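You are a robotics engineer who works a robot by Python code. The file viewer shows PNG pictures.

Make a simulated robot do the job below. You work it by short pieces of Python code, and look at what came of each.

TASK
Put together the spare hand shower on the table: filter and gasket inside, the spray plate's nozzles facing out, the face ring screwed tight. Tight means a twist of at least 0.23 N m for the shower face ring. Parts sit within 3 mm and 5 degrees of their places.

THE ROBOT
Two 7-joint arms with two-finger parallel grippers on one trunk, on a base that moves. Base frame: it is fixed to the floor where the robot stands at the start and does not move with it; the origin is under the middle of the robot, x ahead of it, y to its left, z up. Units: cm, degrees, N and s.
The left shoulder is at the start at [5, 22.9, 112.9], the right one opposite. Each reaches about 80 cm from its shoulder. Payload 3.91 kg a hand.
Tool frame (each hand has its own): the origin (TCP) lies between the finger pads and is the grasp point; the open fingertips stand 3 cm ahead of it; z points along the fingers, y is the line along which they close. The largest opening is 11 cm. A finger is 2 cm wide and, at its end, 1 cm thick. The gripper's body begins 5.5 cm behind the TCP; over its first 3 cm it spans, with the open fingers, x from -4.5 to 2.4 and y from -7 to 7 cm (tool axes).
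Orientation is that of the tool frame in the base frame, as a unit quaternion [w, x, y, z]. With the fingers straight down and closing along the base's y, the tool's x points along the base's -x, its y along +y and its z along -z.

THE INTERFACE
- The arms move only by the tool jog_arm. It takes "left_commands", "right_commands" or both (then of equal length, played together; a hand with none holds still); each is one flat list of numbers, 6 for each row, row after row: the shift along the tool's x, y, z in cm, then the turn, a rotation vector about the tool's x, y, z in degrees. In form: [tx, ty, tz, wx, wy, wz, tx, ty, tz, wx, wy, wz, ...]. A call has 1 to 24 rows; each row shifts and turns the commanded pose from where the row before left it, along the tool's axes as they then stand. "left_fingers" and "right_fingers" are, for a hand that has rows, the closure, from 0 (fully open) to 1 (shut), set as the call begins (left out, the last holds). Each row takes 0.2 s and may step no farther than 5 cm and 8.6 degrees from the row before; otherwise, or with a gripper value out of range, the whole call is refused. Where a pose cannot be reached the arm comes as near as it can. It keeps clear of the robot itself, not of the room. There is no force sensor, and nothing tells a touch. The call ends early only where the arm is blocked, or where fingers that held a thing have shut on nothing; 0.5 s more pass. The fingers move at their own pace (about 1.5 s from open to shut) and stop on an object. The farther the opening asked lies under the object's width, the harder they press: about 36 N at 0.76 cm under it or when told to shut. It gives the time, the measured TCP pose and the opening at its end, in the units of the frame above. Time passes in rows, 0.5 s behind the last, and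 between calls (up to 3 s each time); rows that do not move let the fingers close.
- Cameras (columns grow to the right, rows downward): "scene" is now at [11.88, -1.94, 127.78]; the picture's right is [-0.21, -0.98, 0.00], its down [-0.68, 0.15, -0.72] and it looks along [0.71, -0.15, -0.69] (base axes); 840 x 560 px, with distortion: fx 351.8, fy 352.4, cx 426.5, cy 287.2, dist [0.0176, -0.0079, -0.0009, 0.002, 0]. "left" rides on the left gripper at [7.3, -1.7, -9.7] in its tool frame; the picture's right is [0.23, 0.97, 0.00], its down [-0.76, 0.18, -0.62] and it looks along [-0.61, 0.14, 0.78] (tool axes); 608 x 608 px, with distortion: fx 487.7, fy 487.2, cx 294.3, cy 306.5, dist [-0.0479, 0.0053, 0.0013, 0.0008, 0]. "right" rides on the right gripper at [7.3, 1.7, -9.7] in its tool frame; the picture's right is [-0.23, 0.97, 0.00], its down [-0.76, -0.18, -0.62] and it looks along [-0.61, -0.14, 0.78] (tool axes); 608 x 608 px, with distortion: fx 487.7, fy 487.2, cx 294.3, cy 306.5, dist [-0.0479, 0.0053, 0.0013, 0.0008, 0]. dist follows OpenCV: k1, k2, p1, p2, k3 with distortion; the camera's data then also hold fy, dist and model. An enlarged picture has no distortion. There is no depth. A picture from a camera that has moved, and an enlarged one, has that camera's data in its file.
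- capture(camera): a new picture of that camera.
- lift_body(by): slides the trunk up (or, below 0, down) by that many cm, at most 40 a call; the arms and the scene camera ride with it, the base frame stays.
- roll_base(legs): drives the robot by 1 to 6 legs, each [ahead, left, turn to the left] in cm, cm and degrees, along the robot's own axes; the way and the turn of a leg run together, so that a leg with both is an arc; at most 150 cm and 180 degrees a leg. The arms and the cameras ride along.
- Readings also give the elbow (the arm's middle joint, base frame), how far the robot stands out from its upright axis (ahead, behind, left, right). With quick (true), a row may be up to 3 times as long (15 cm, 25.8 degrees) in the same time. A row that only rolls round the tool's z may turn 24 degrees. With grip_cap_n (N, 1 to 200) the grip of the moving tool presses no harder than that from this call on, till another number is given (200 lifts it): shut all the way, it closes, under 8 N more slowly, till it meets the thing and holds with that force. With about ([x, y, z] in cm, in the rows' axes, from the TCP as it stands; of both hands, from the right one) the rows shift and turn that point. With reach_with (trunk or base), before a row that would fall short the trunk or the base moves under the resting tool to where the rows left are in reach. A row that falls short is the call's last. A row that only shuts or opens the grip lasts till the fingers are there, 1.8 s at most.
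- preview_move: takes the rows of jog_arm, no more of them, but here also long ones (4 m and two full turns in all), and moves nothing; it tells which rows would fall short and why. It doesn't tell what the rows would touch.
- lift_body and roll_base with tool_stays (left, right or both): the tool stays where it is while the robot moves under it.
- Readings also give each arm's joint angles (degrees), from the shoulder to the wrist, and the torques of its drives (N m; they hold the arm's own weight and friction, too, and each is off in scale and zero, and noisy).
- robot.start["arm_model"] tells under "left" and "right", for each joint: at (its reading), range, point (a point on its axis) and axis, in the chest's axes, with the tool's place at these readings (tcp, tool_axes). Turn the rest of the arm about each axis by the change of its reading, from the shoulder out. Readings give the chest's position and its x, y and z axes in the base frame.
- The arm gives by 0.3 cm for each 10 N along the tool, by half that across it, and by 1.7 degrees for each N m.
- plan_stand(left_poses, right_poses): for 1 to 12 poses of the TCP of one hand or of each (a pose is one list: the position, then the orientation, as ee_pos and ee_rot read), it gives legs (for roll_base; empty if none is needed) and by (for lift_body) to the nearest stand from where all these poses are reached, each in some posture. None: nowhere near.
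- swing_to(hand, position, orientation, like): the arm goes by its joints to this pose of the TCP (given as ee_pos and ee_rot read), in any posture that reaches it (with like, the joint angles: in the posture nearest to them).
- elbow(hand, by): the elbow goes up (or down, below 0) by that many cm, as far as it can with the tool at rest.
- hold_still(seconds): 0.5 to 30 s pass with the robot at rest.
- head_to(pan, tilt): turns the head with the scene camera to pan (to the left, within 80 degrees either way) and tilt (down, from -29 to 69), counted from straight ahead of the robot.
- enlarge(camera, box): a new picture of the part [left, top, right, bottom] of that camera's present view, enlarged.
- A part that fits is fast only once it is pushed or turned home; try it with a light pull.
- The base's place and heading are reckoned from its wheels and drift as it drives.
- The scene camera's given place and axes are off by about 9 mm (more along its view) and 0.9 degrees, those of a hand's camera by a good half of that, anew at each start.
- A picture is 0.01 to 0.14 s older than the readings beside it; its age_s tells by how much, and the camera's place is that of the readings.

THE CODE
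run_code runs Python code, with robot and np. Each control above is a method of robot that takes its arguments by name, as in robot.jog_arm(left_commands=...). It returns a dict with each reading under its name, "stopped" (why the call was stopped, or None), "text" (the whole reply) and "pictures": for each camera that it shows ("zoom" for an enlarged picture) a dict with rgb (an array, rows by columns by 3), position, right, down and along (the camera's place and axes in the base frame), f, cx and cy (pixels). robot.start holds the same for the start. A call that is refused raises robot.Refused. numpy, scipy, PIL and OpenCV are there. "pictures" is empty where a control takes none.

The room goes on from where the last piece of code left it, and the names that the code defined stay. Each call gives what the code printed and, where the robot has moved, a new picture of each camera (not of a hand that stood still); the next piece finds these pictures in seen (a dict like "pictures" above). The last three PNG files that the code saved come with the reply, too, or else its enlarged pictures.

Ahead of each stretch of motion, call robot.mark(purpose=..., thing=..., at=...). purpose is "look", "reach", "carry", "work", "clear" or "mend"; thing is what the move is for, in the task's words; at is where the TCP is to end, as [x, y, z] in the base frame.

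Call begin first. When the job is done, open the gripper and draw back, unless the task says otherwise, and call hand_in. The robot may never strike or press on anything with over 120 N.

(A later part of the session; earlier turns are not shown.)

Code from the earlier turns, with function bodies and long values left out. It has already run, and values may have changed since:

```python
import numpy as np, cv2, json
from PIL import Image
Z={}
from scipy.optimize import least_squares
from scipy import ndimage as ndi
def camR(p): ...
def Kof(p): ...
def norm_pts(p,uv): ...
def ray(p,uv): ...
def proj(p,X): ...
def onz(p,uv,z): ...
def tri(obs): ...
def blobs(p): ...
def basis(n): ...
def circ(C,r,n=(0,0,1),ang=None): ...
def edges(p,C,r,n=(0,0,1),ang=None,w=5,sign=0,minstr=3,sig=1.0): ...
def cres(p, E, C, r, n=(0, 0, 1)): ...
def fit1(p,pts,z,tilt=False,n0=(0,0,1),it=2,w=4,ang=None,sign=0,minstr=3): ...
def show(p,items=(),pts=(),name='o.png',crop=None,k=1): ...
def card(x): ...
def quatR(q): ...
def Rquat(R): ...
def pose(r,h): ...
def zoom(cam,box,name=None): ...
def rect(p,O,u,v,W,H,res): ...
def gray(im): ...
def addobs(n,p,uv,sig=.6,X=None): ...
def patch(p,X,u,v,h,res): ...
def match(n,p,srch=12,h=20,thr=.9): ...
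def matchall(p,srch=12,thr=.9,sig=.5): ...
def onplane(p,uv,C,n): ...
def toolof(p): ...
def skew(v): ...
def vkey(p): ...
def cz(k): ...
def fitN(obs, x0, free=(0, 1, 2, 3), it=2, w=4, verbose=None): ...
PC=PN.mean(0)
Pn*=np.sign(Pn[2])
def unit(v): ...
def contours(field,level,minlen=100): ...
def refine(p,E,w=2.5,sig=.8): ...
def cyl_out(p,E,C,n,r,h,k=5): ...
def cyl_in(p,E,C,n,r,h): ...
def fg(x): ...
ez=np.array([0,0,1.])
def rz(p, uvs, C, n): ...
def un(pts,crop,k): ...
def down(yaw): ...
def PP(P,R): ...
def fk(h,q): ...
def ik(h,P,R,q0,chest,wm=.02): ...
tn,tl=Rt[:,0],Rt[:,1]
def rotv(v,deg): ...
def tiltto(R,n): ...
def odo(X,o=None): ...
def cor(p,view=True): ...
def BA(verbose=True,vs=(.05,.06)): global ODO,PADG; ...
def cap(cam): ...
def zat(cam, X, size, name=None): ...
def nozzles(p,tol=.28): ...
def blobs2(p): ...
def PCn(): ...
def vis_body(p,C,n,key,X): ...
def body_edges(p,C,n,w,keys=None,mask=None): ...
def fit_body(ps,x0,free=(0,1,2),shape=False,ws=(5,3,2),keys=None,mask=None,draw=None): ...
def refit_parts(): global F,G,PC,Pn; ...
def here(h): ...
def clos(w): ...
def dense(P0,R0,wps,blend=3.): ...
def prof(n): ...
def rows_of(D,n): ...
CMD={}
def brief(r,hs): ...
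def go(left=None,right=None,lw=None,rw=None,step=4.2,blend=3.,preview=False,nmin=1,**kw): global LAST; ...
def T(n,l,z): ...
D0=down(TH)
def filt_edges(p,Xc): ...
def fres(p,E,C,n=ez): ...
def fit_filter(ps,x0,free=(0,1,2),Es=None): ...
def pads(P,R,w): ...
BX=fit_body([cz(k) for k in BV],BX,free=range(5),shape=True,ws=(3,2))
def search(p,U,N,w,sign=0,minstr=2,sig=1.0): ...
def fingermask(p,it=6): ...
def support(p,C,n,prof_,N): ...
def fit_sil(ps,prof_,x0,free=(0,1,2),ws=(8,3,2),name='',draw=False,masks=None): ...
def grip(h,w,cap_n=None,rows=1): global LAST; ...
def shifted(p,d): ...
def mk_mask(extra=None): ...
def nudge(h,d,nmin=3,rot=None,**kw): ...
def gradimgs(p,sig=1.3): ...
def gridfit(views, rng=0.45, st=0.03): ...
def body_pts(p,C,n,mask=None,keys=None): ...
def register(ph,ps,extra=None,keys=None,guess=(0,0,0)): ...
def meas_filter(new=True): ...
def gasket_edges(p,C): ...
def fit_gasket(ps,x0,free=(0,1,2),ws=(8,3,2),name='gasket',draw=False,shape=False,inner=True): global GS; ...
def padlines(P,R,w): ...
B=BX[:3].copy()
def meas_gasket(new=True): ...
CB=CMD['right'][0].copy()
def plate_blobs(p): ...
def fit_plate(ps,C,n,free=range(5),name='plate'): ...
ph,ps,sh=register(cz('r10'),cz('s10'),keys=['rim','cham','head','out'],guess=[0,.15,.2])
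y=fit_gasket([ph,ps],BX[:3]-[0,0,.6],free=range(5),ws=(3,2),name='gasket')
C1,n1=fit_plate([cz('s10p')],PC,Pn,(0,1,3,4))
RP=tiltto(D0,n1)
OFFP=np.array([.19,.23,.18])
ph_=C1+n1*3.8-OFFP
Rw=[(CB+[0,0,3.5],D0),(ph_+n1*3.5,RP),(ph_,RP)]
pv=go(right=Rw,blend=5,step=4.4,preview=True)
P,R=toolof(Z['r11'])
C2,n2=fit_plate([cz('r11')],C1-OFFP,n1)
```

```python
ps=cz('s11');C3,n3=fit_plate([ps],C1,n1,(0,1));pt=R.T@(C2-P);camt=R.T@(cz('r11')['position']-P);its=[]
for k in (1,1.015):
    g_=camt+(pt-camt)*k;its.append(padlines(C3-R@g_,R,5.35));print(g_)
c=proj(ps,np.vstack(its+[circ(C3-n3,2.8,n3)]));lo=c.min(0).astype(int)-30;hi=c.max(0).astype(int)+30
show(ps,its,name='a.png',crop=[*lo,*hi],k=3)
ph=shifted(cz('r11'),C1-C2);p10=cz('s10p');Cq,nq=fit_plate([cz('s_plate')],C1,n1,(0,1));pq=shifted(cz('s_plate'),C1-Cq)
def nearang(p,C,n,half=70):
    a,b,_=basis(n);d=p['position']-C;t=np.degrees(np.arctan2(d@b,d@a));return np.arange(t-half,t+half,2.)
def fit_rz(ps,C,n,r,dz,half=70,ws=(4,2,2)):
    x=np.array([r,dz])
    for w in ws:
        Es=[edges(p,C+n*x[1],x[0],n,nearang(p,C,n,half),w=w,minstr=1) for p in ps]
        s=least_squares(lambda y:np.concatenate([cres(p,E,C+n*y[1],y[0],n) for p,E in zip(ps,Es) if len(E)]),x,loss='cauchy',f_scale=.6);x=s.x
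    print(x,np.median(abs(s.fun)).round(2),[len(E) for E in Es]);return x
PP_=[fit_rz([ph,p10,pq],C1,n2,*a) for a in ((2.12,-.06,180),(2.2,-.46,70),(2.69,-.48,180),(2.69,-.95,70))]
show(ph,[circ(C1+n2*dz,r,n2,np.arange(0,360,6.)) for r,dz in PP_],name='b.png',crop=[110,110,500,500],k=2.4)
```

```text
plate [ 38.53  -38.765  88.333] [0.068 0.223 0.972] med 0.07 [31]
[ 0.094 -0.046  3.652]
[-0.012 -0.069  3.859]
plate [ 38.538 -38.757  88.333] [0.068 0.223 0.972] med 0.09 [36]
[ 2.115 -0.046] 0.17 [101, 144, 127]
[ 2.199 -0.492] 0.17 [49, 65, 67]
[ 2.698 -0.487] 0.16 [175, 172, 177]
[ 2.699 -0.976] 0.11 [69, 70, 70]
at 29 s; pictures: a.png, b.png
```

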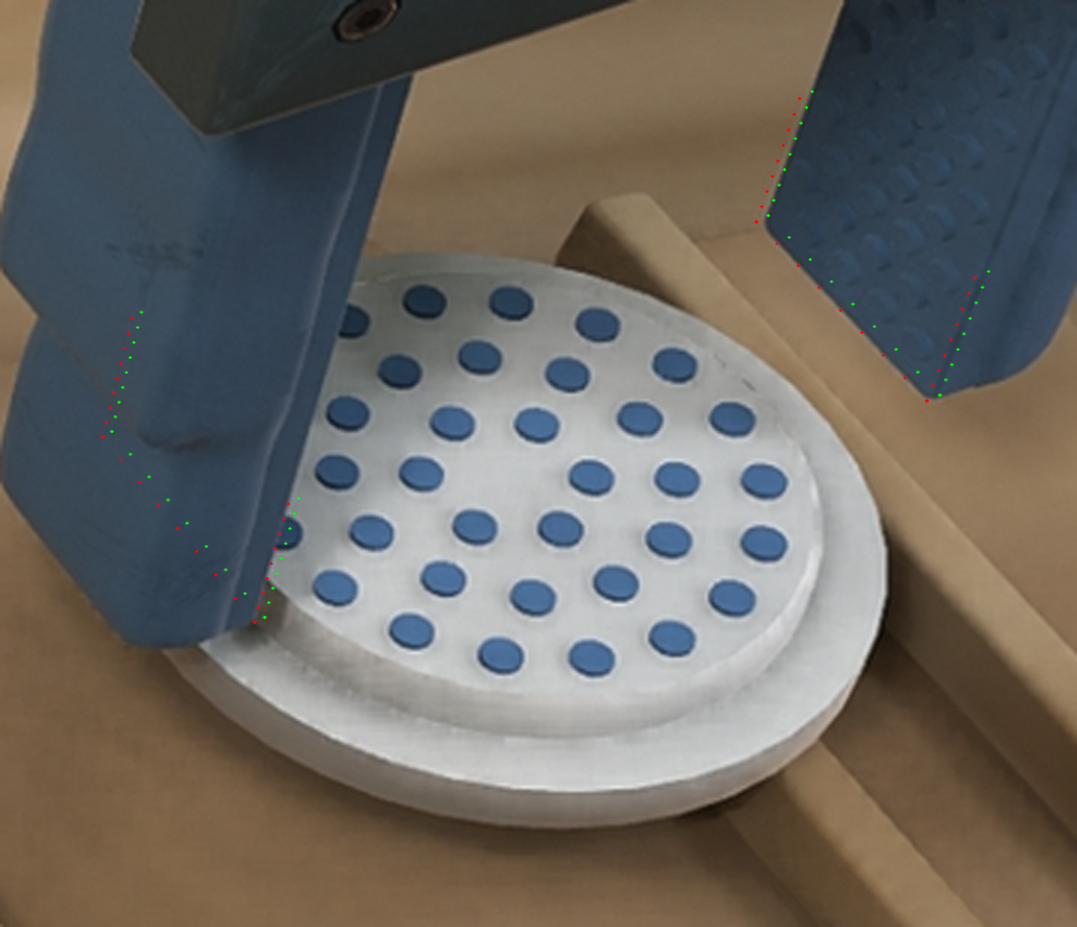

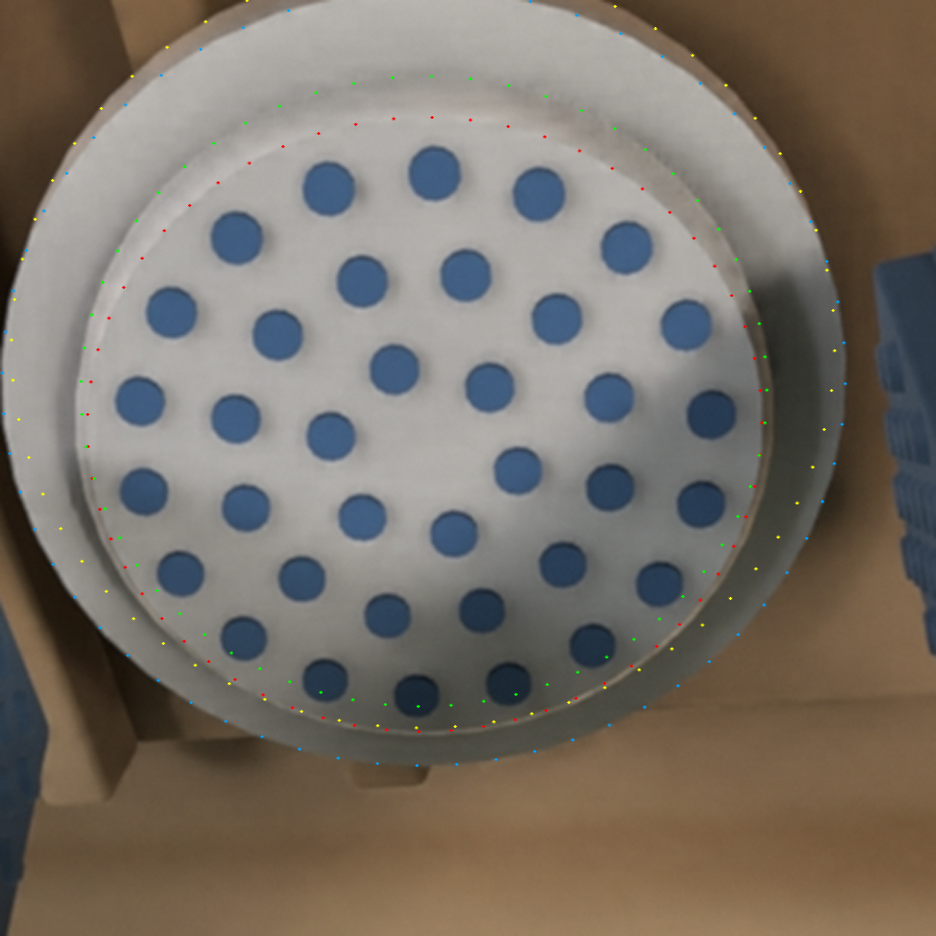

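```python
nudge('right',RP@[.06,-.055,1.09],rw=4.9)
zat('right',C1,10,'r12');P,R=toolof(Z['r12'])
C2,n2=fit_plate([cz('r12')],P+R@[0,0,2.55],n1);print('in tool',R.T@(C2-P),R.T@n2)
zat('scene',C1,9,'s12');
```

```text
t 30.1 right [38.51, -38.29, 90.72] w 5.0 q [93.7, 73.4, -101.0, 114.4, -102.1, 91.7, -138.9] tq [8.36, -0.61, 5.59, 1.05, -0.26, 0.25, 0.04] elb [12.08, -44.59, 112.99] chest z 112.78
   right at [ 38.544 -38.303  90.828] err [0.077 0.105 0.027] [0.16 0.15 0.03]
plate [ 38.336 -38.963  88.278] [0.068 0.228 0.971] med 0.05 [36]
in tool [ 0.001 -0.083  2.641] [ 0.004  0.007 -1.   ]
at 30 s; pictures: scene, right, 183_zoom.png, 185_zoom.png
```

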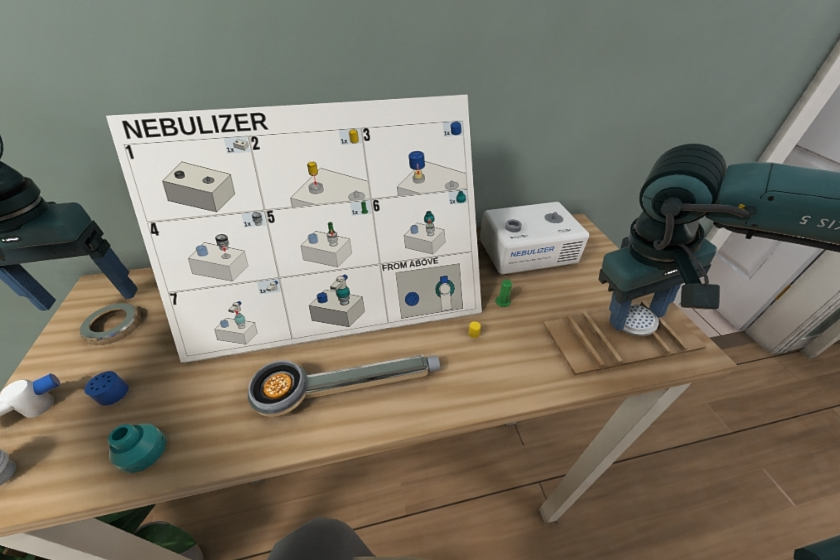

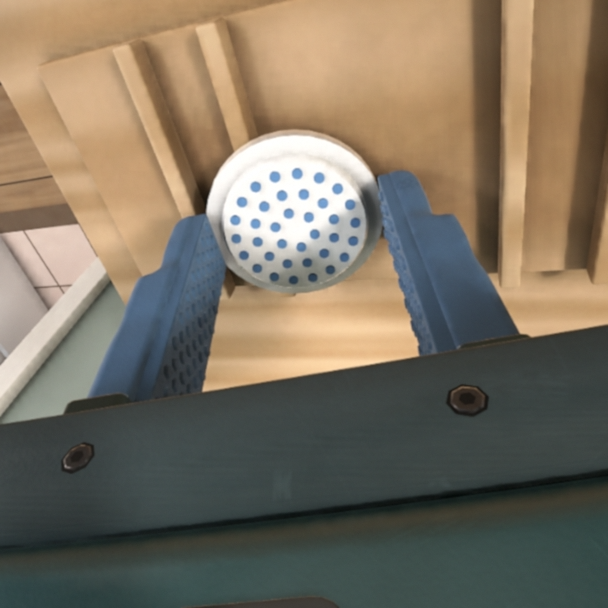

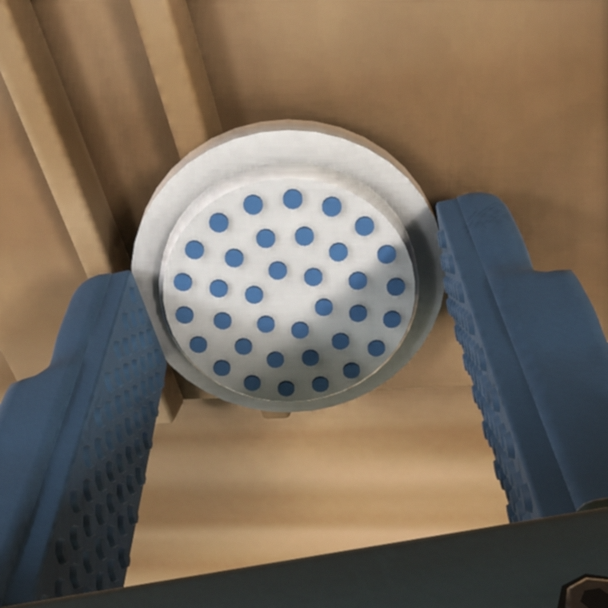

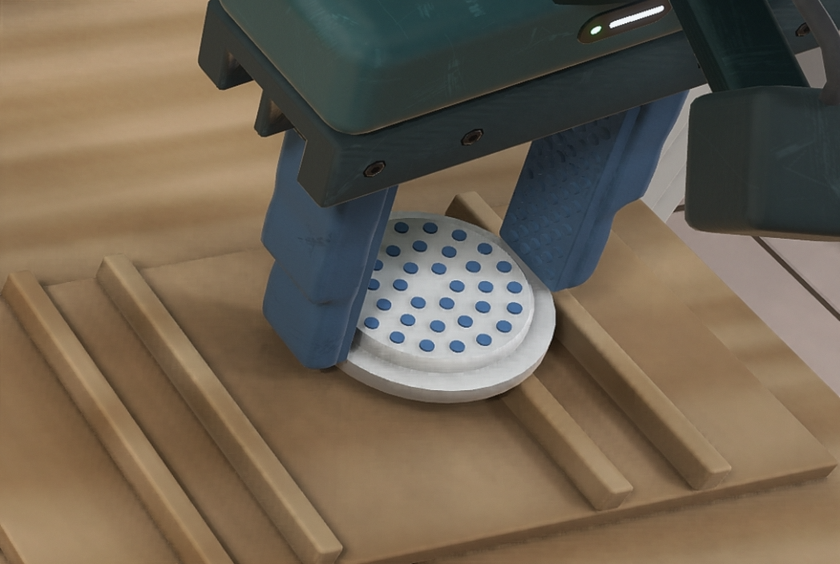

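```python
nudge('right',RP@[-.02,-.08,.13],nmin=1)
r=grip('right',0,7.5)
zat('right',C1,10,'r12');P,R=toolof(Z['r12'])
C2,n2=fit_plate([cz('r12')],P+R@[0,0,2.55],n1);pt=R.T@(C2-P);nt=R.T@n2;print('in tool',pt,nt)
assert 4.1<r['right_width']<4.55 and pt[2]<2.64 and abs(nt[0])<.04 and abs(nt[1])<.04
a=fit_body([cor(zat('scene',BX[:3],6))],BX,free=(0,1),keys=['rim','cham','head','out'],ws=(6,3,2));assert np.linalg.norm(a[:2]-BX[:2])<.1
robot.mark(purpose='carry',thing='spray plate',at=[51.8,8.8,92.4])
P0=CMD['right'][0];hov=CB+[0,0,1.0]
r=go(right=[(P0+n1*3,RP),(P0+n1*3+tl*4+[0,0,2.5],RP),(hov+[0,0,2.3],D0),(hov,D0)],blend=4,step=4)
K2=['rim','cham','head','out']
def meas_plate(new=True):
    if new: zat('right',B,10,'r13');zat('scene',B,9,'s13')
    P,R=toolof(Z['r13']);f0=P+R@pt+[0,.1,.1]
    ph,ps,sh=register(cz('r13'),cz('s13'),np.vstack([circ(f0,2.2),circ(f0-.5*ez,2.7),circ(f0-1.1*ez,2.7)]),keys=K2,guess=[.04,.1,.2])
    c,n=fit_plate([ph],P+R@pt+sh,ez,name='hand');print('  rel',c-BX[:3],'tool',R.T@(c-sh-P),'tips above rim',(P+sh-BX[:3])[2]-3)
    c,n=fit_plate([ph,ps],c,ez,name='both');print('  rel',c-BX[:3],'bottom rel',c-n*.98-BX[:3])
    show(ps,[circ(c+n*dz,r,n,np.arange(0,360,6.)) for r,dz in PP_],name='a.png');show(ph,[circ(c+n*dz,r,n,np.arange(0,360,6.)) for r,dz in PP_],name='b.png')
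    return c-n*.98-BX[:3],n
d,n=meas_plate()
```

```text
t 30.5 right [38.66, -38.46, 90.81] w 5.0 q [93.6, 73.4, -101.0, 114.1, -102.2, 91.5, -139.2] tq [7.3, -1.42, 4.91, 0.27, -0.27, 0.08, 0.03] elb [12.08, -44.59, 112.99] chest z 112.78
   right at [ 38.584 -38.28   90.783] err [0.129 0.238 0.089] [0.13 0.14 0.02]
t 31.5 right [38.67, -38.45, 90.8] w 4.31 q [93.5, 73.4, -101.0, 114.3, -102.6, 91.5, -139.3] tq [7.71, -1.27, 4.94, 0.84, -0.06, 0.15, 0.0] elb [12.08, -44.59, 112.99] chest z 112.78
plate [ 38.284 -38.91   88.306] [0.067 0.227 0.972] med 0.04 [36]
in tool [ 0.076 -0.007  2.56 ] [ 0.     0.001 -1.   ]
body [51.804  8.76  89.419  0.    -0.002] med 0.14 275
t 35.5 right [51.56, 8.73, 93.38] w 4.3 q [91.1, -2.5, -92.1, 86.3, -88.6, 88.1, -91.7] tq [12.81, -0.65, 5.94, 0.14, -0.11, 0.03, -0.05] elb [40.53, -18.92, 113.36] chest z 112.81
   right at [51.597  8.726 93.408] err [-0.219  0.171  0.029] [-0.06  0.14  0.06]
body [51.8    8.756 89.419  0.    -0.002] med 0.14 81
body [51.688  8.706 89.258  0.     0.   ] med 0.28 46
hand [51.625  8.787 91.011] [0.002 0.001 1.   ] med 0.06 [36]
  rel [-0.171  0.032  1.592] tool [ 0.075 -0.008  2.558] tips above rim 1.1500521971043582
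both [51.632  8.783 90.991] [0.001 0.002 1.   ] med 0.12 [36, 33]
  rel [-0.164  0.028  1.573] bottom rel [-0.165  0.026  0.593]
at 36 s; pictures: scene, right, body0.png, a.png, b.png
```

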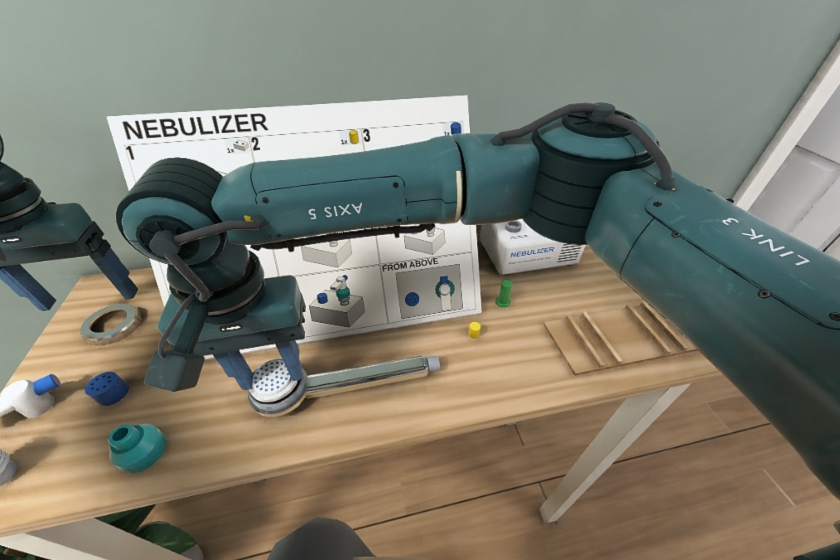

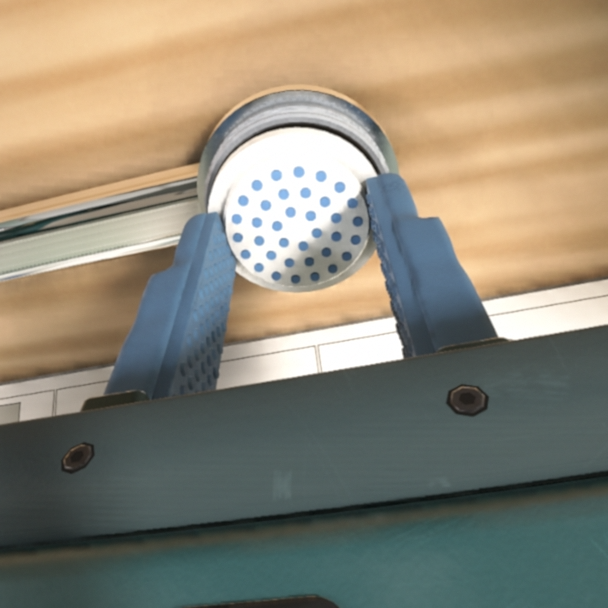

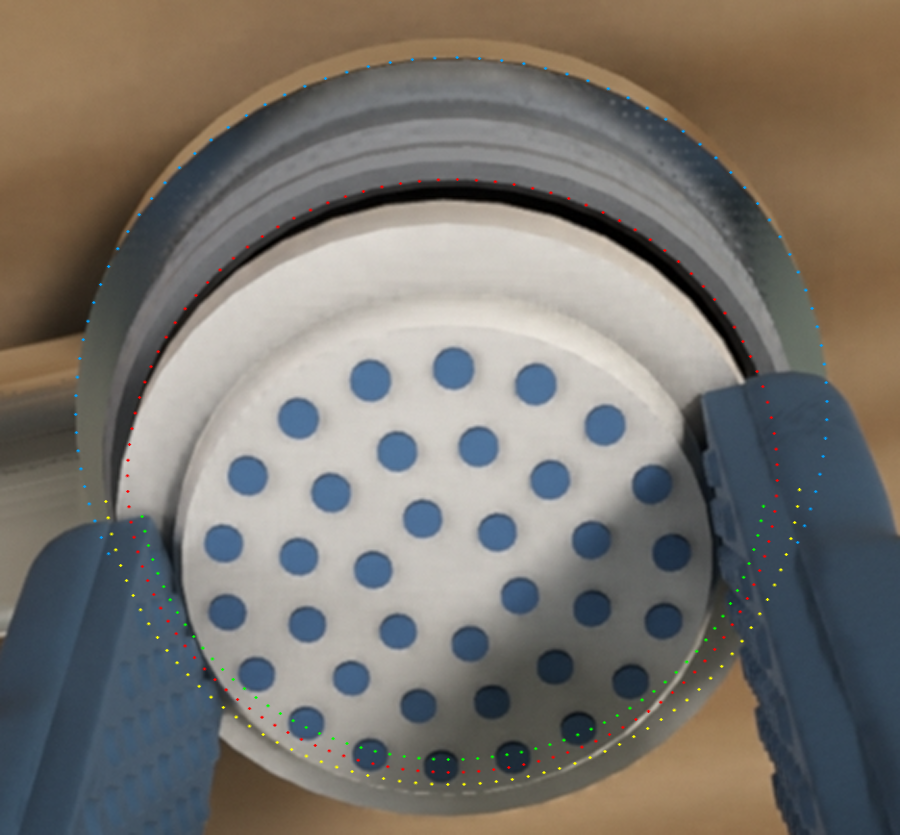

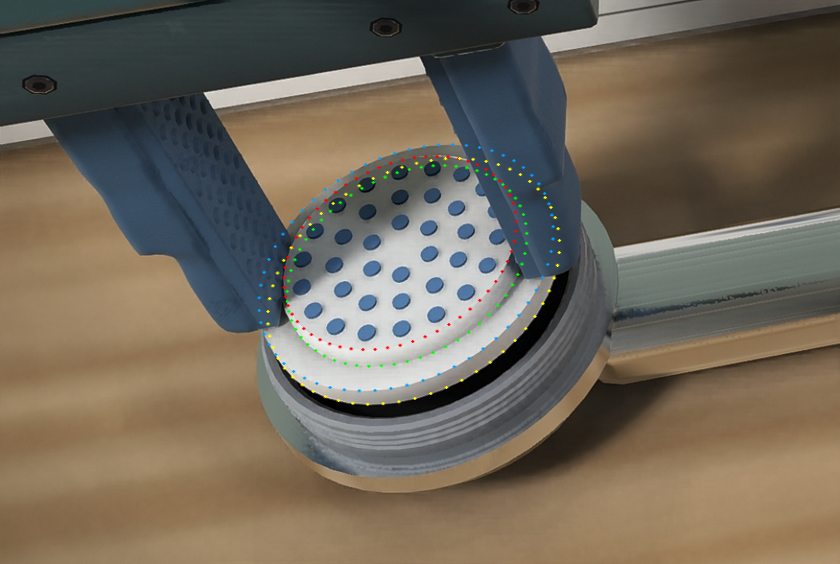

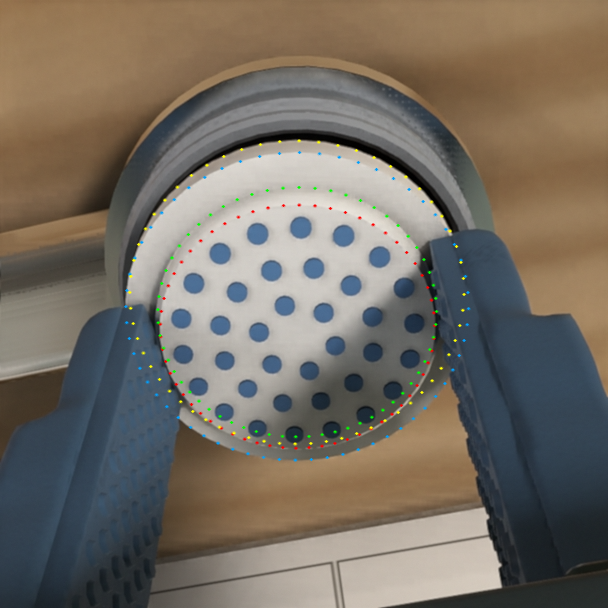

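```python
nudge('right',[.10,0,-.48],nmin=2)
d,n=meas_plate()
```

```text
t 36.2 right [51.75, 8.66, 92.77] w 4.3 q [90.7, -2.5, -92.6, 86.0, -89.1, 87.6, -92.0] tq [12.93, -0.52, 6.09, 0.43, -0.07, 0.05, -0.01] elb [40.6, -19.05, 113.29] chest z 112.8
   right at [51.826  8.644 92.804] err [-0.09   0.088 -0.095] [-0.04  0.25  0.18]
body [51.797  8.756 89.419  0.    -0.002] med 0.13 68
body [51.767  8.699 89.223  0.     0.   ] med 0.15 43
hand [51.77   8.711 90.441] [0.003 0.001 1.   ] med 0.05 [36]
  rel [-0.026 -0.044  1.023] tool [ 0.075 -0.008  2.558] tips above rim 0.5807604650363203
both [51.77   8.711 90.444] [0.003 0.    1.   ] med 0.06 [36, 33]
  rel [-0.026 -0.044  1.025] bottom rel [-0.03  -0.044  0.045]
at 36 s; pictures: scene, right, body0.png, a.png, b.png
```

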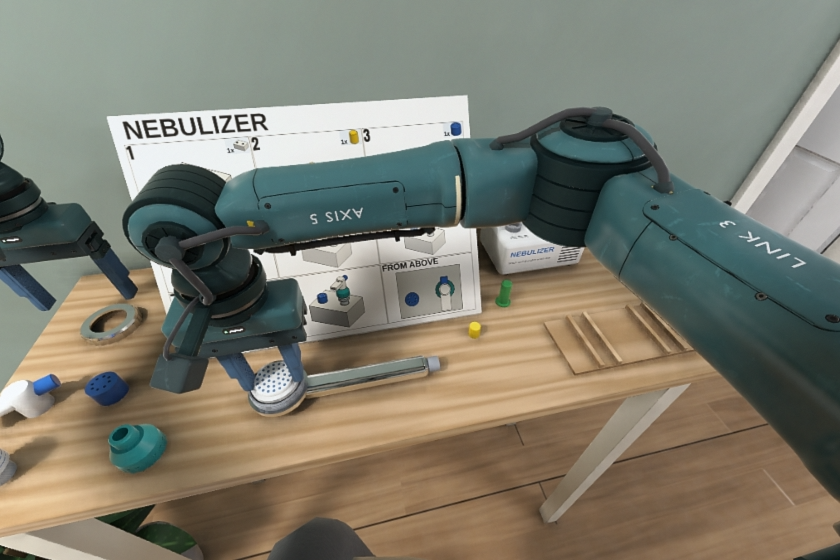

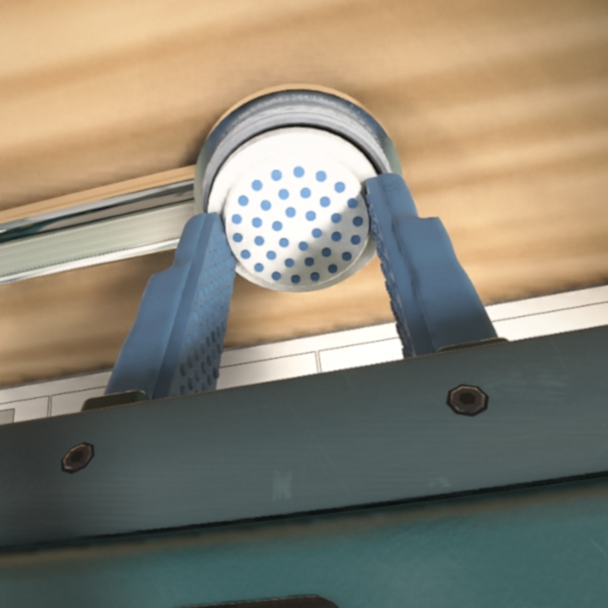

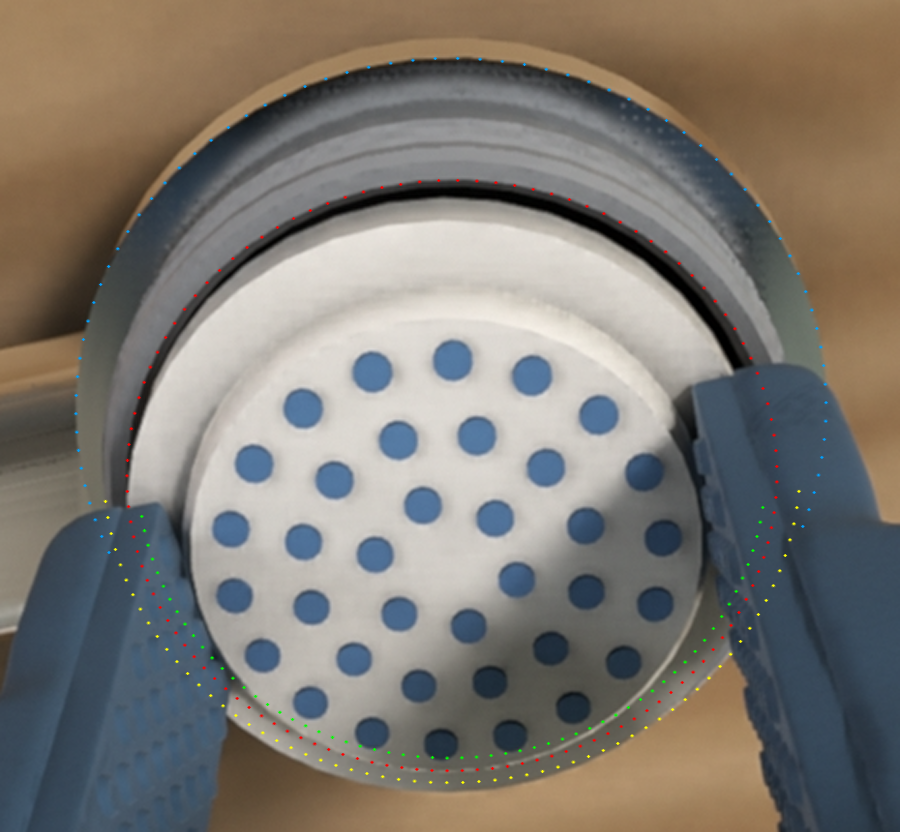

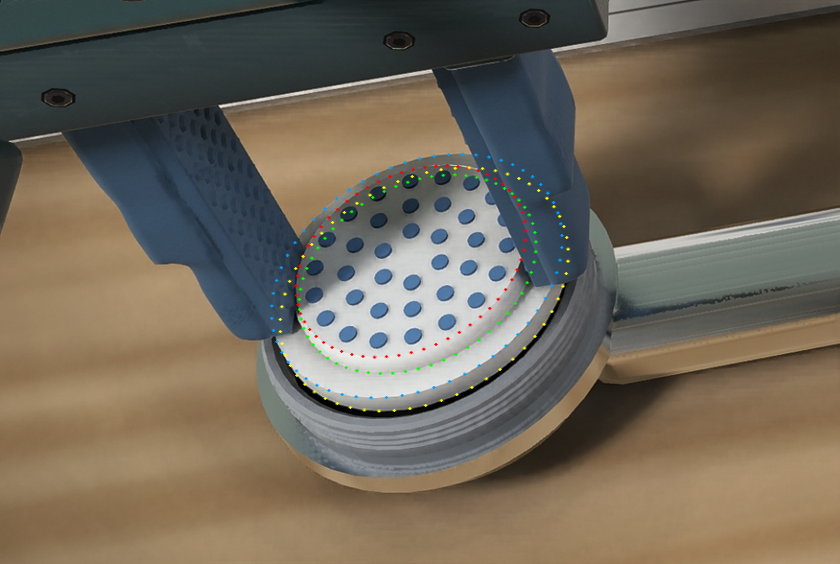

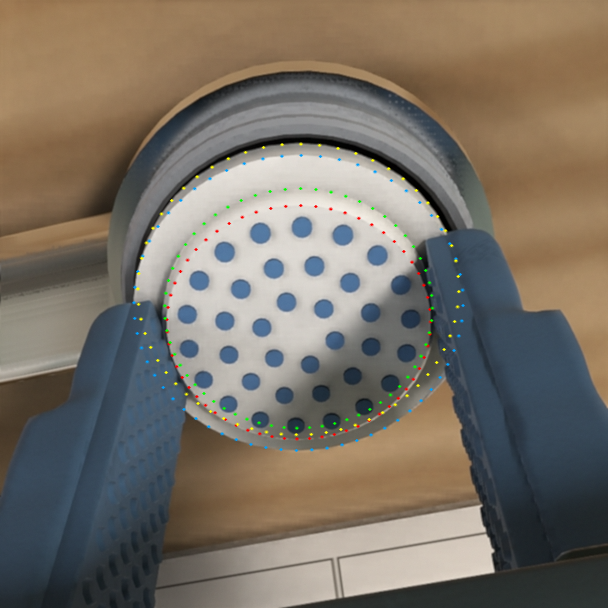

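```python
nudge('right',[.02,.05,-.48],nmin=3)
d,n=meas_plate()
assert d[2]<-.3 and np.hypot(*n[:2])<.03
robot.mark(purpose='clear',thing='spray plate',at=[51.8,8.8,96])
r=grip('right',5.2)
d,n=meas_plate()
```

```text
t 37.0 right [51.73, 8.61, 92.37] w 4.3 q [90.3, -2.5, -92.9, 86.0, -89.5, 87.2, -92.0] tq [12.45, -0.47, 5.83, 0.6, -0.08, 0.01, 0.0] elb [40.3, -19.46, 112.96] chest z 112.81
   right at [51.842  8.719 92.451] err [-0.094  0.113  0.032] [-0.07  0.12  0.1 ]
body [51.798  8.758 89.419  0.    -0.002] med 0.15 69
body [51.771  8.789 89.311  0.     0.   ] med 0.18 55
hand [51.787  8.693 90.   ] [-0. -0.  1.] med 0.05 [36]
  rel [-0.009 -0.062  0.581] tool [ 0.075 -0.009  2.559] tips above rim 0.14016080619332172
both [51.786  8.694 90.004] [ 0.002 -0.001  1.   ] med 0.08 [36, 33]
  rel [-0.01  -0.061  0.586] bottom rel [-0.012 -0.06  -0.394]
t 37.5 right [51.72, 8.59, 92.37] w 5.21 q [90.2, -2.4, -93.0, 86.0, -89.5, 87.2, -92.0] tq [12.12, -0.32, 5.44, 0.69, -0.01, -0.04, 0.0] elb [40.64, -19.08, 112.87] chest z 112.81
body [51.811  8.789 89.419  0.    -0.002] med 0.14 63
body [51.793  8.808 89.268  0.     0.   ] med 0.2 42
hand [51.789  8.722 90.039] [-0.002 -0.001  1.   ] med 0.05 [36]
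  rel [-0.007 -0.033  0.62 ] tool [0.075 0.064 2.558] tips above rim 0.1778902696987359
both [51.804  8.712 90.002] [-0.004  0.002  1.   ] med 0.13 [36, 36]
  rel [ 0.008 -0.043  0.583] bottom rel [ 0.012 -0.045 -0.397]
at 38 s; pictures: scene, right, body0.png, a.png, b.png
```

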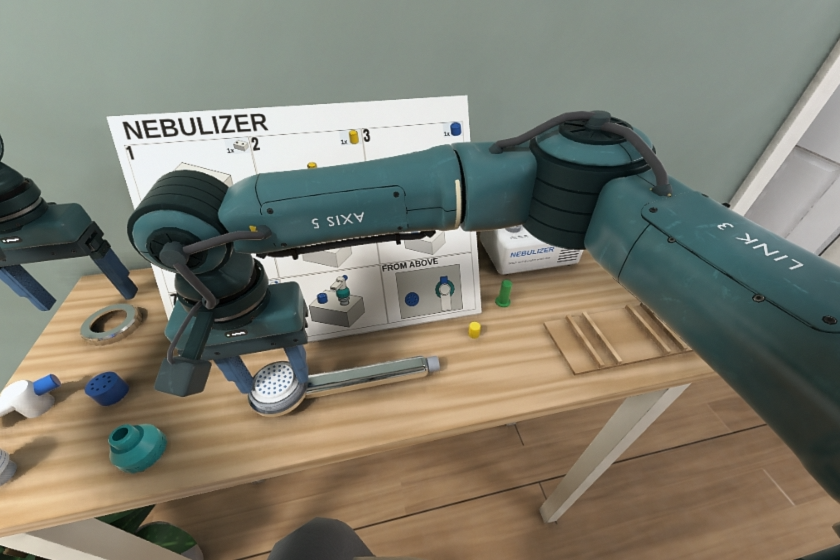

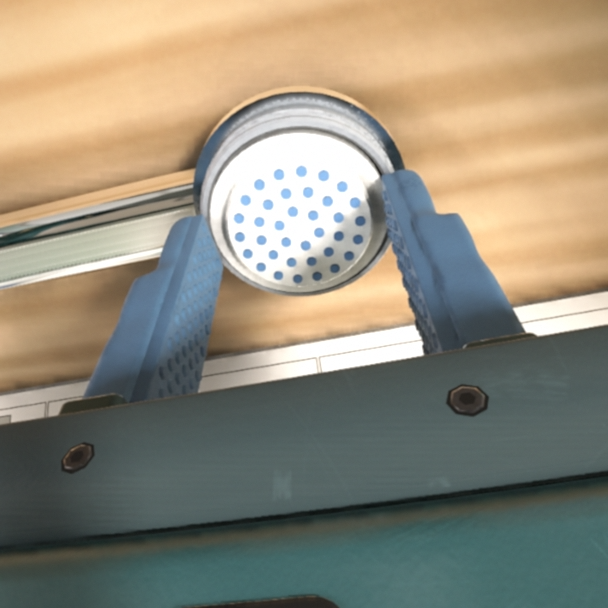

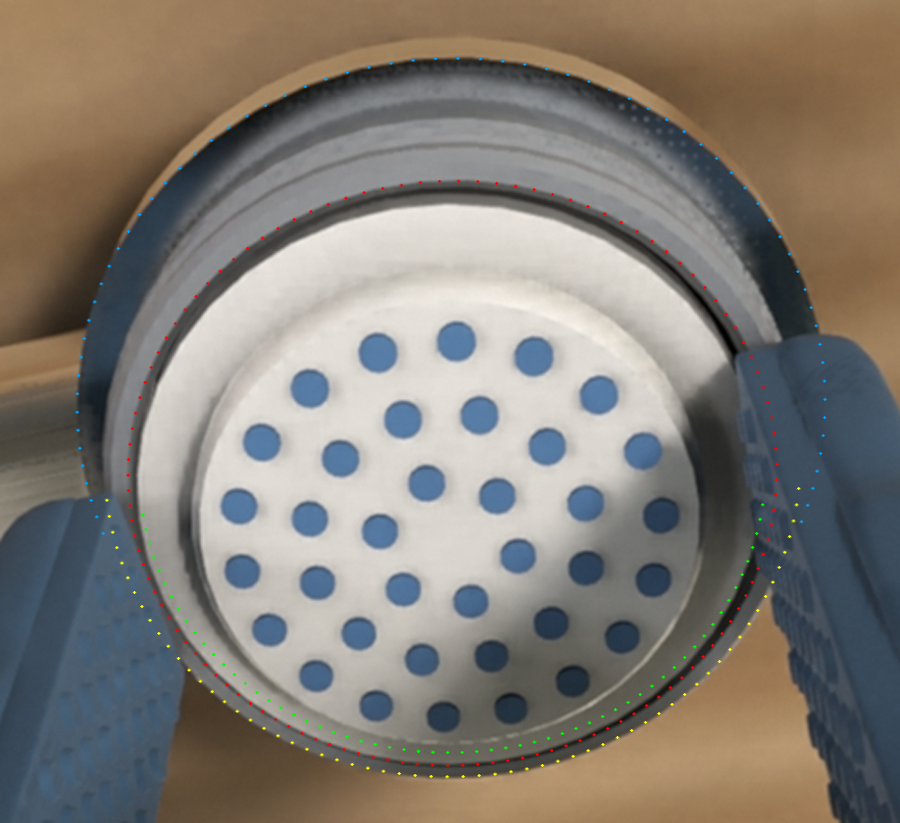

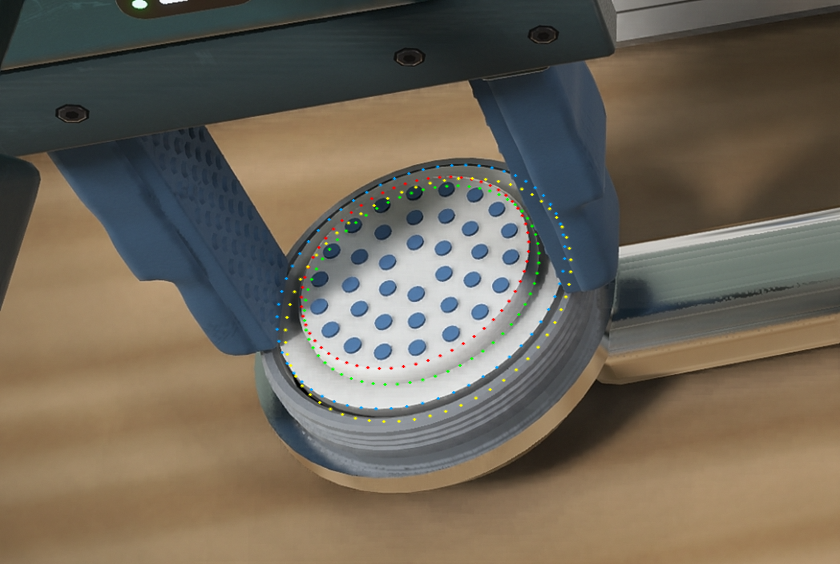

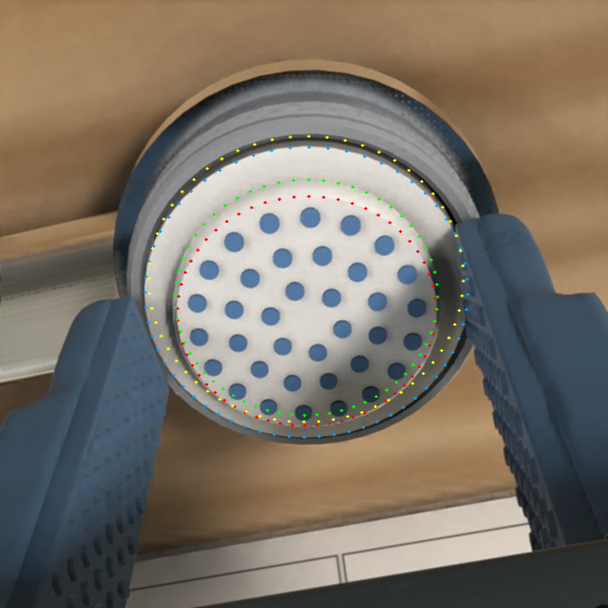

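```python
show(Z['r11'],name='a.png',k=1.6)
show(Z['s10p'],name='b.png',crop=[270,170,770,540],k=2.4)
im=Z['r10']['rgb'].astype(float);Image.fromarray((255*(im/255)**.5).astype(np.uint8)[120:470,100:500]).resize((1200,1050),Image.BICUBIC).save('c.png')
```

```text
at 38 s; pictures: a.png, b.png, c.png
```

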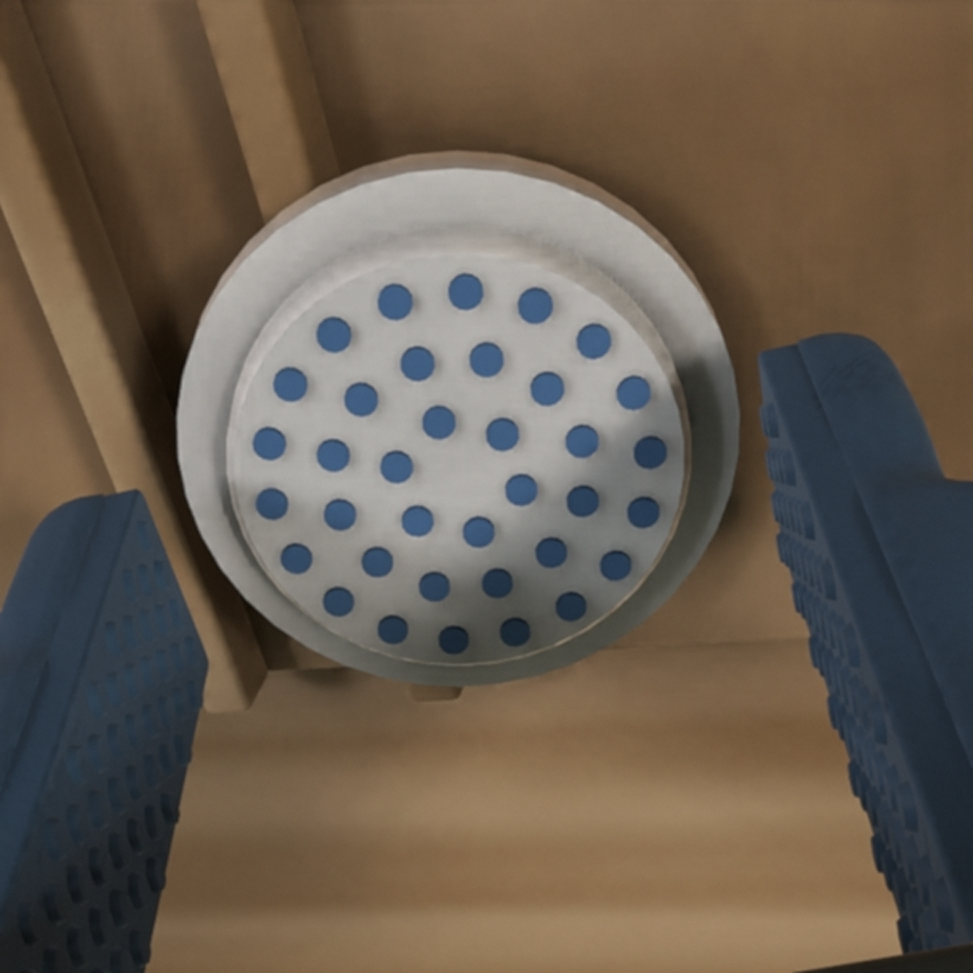

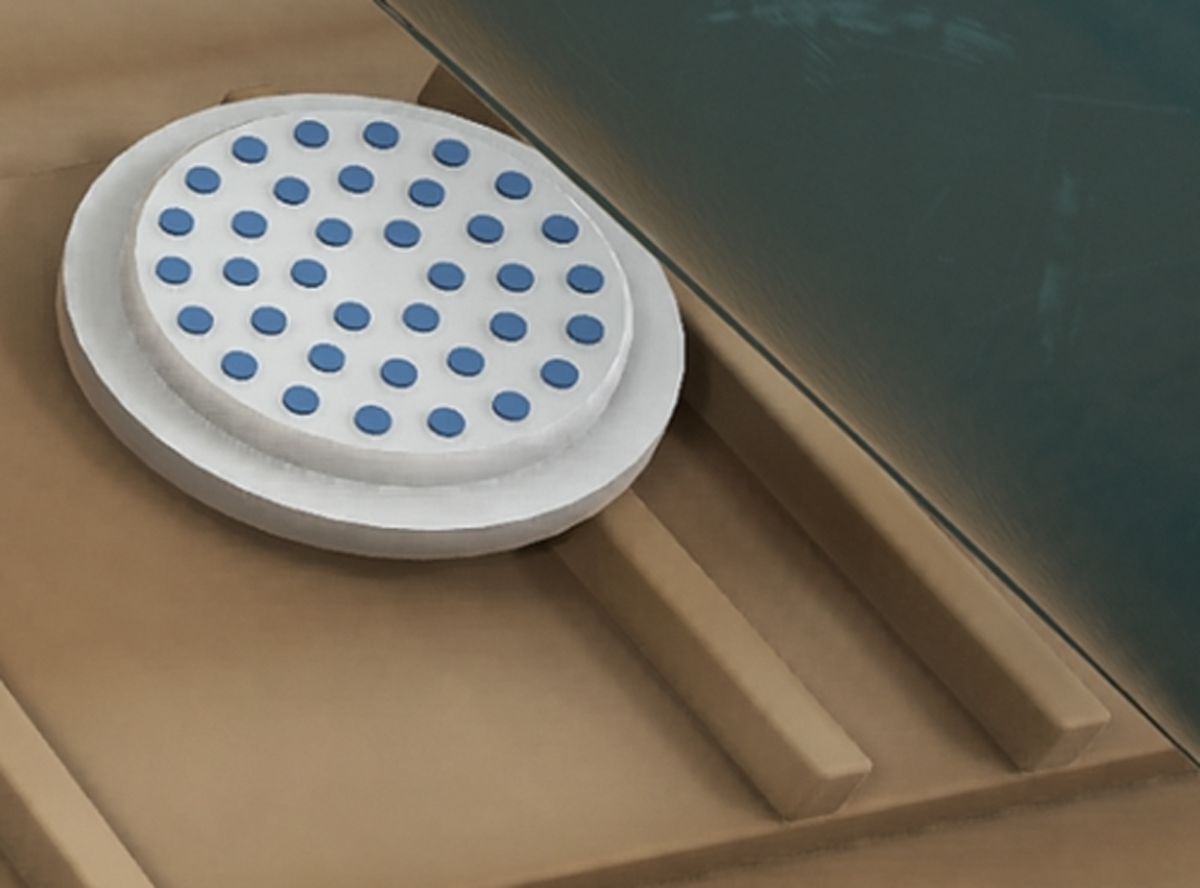

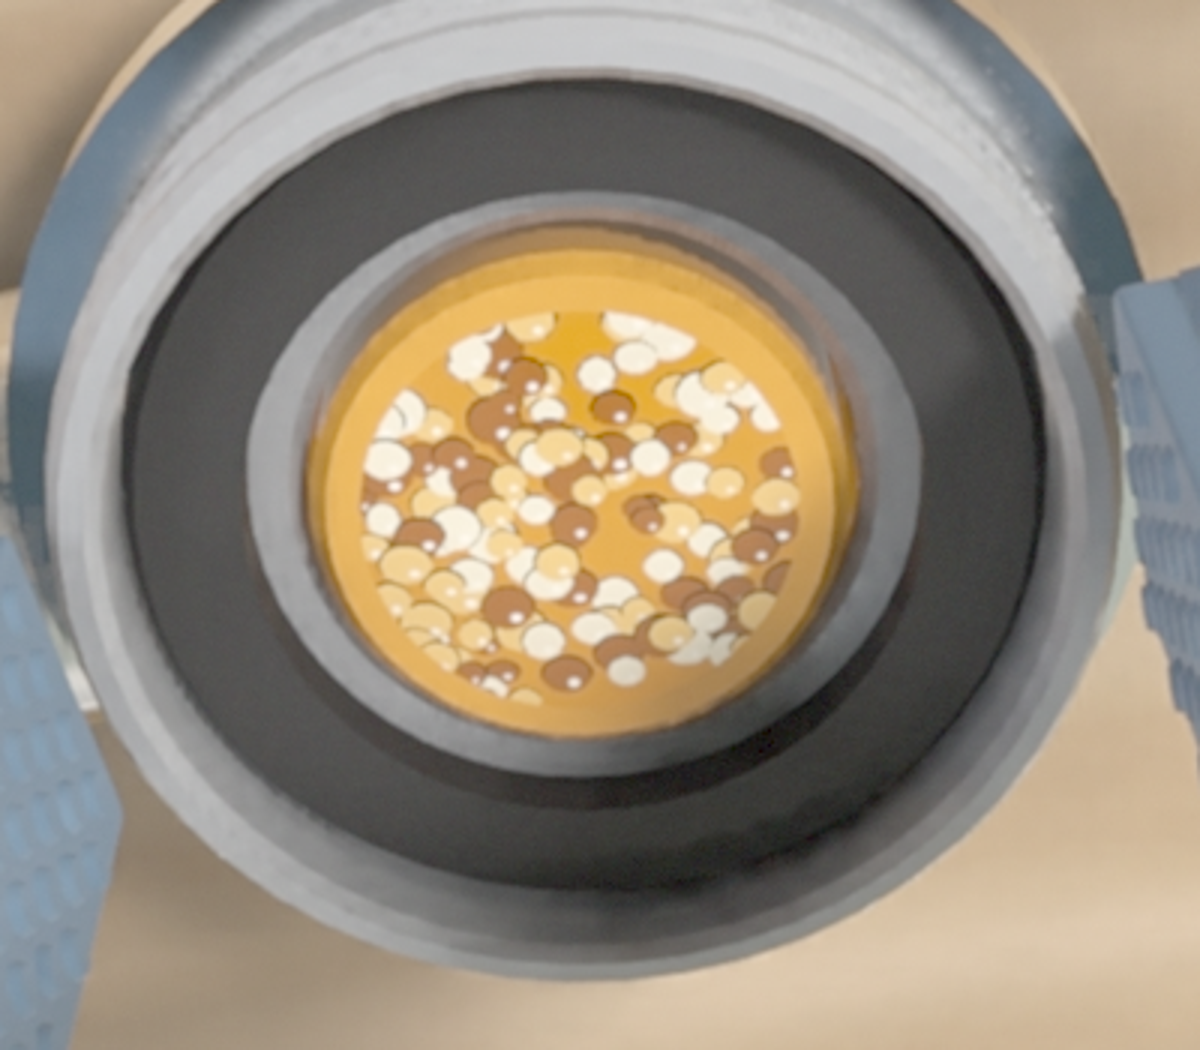

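```python
ph,ps,sh=register(cz('r10'),cz('s10'),keys=K2,guess=[0,.15,.2]);c=[100,120]
print('gasket inner top',rz(ph,un([(584,190),(246,470),(922,465),(584,810),(400,753),(780,742),(380,250),(800,257)],c,3),BX[:3],ez))
print('gasket inner bottom',rz(ph,un([(584,775),(400,722),(780,714),(290,610),(885,595)],c,3),BX[:3],ez))
Ca,na=fit_plate([cz('r11')],C1-OFFP,n1);ph=shifted(cz('r11'),C1-Ca);p10=cz('s10p')
def line_lz(obs):
    A=[];b=[]
    for p,uvs in obs:
        for d in ray(p,uvs):
            m=unit(np.cross(d,tn));A.append([m@tl,m[2]]);b.append(m@p['position'])
    x=np.linalg.lstsq(np.array(A),np.array(b),rcond=None)[0];return x,(np.array(A)@x-b).round(3)
e_far=line_lz([(ph,un([(198,2),(264,218)],[0,0],1.6)),(p10,un([(634,492),(868,760)],[270,170],2.4))])
e_near=line_lz([(ph,un([(258,2),(315,186)],[0,0],1.6)),(p10,un([(597,516),(828,776)],[270,170],2.4))])
foot=line_lz([(ph,un([(292,2),(339,174)],[0,0],1.6)),(p10,un([(550,545),(783,818)],[270,170],2.4))])
print(e_far,e_near,foot)
X=tn*(C1@tn)+tl*e_near[0][0]+ez*e_near[0][1];print('rail edge under nozzle top',(C1-X)@na)
print('depth at r=2.7 / 2.6 to touch board',[(C1[2]-r*np.hypot(*na[:2])-foot[0][1])/na[2] for r in (2.7,2.6)])
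```

```text
body [51.792  8.777 89.419  0.    -0.002] med 0.16 213
body [51.82   8.552 89.213  0.     0.   ] med 0.16 221
gasket inner top (array([ 1.987, -0.567]), np.float64(2.1))
gasket inner bottom (array([ 1.947, -0.846]), np.float64(0.6))
plate [ 38.307 -38.951  88.291] [0.066 0.228 0.971] med 0.05 [36]
(array([-27.932,  87.398]), array([-0.001,  0.001, -0.004,  0.004])) (array([-27.352,  87.459]), array([-0.021,  0.021,  0.018, -0.018])) (array([-27.369,  86.703]), array([-0.001,  0.001, -0.001,  0.001]))
rail edge under nozzle top 1.0814135576520807
depth at r=2.7 / 2.6 to touch board [np.float64(1.0176074815728897), np.float64(1.0420780204401727)]
at 38 s; pictures: body0.png
```

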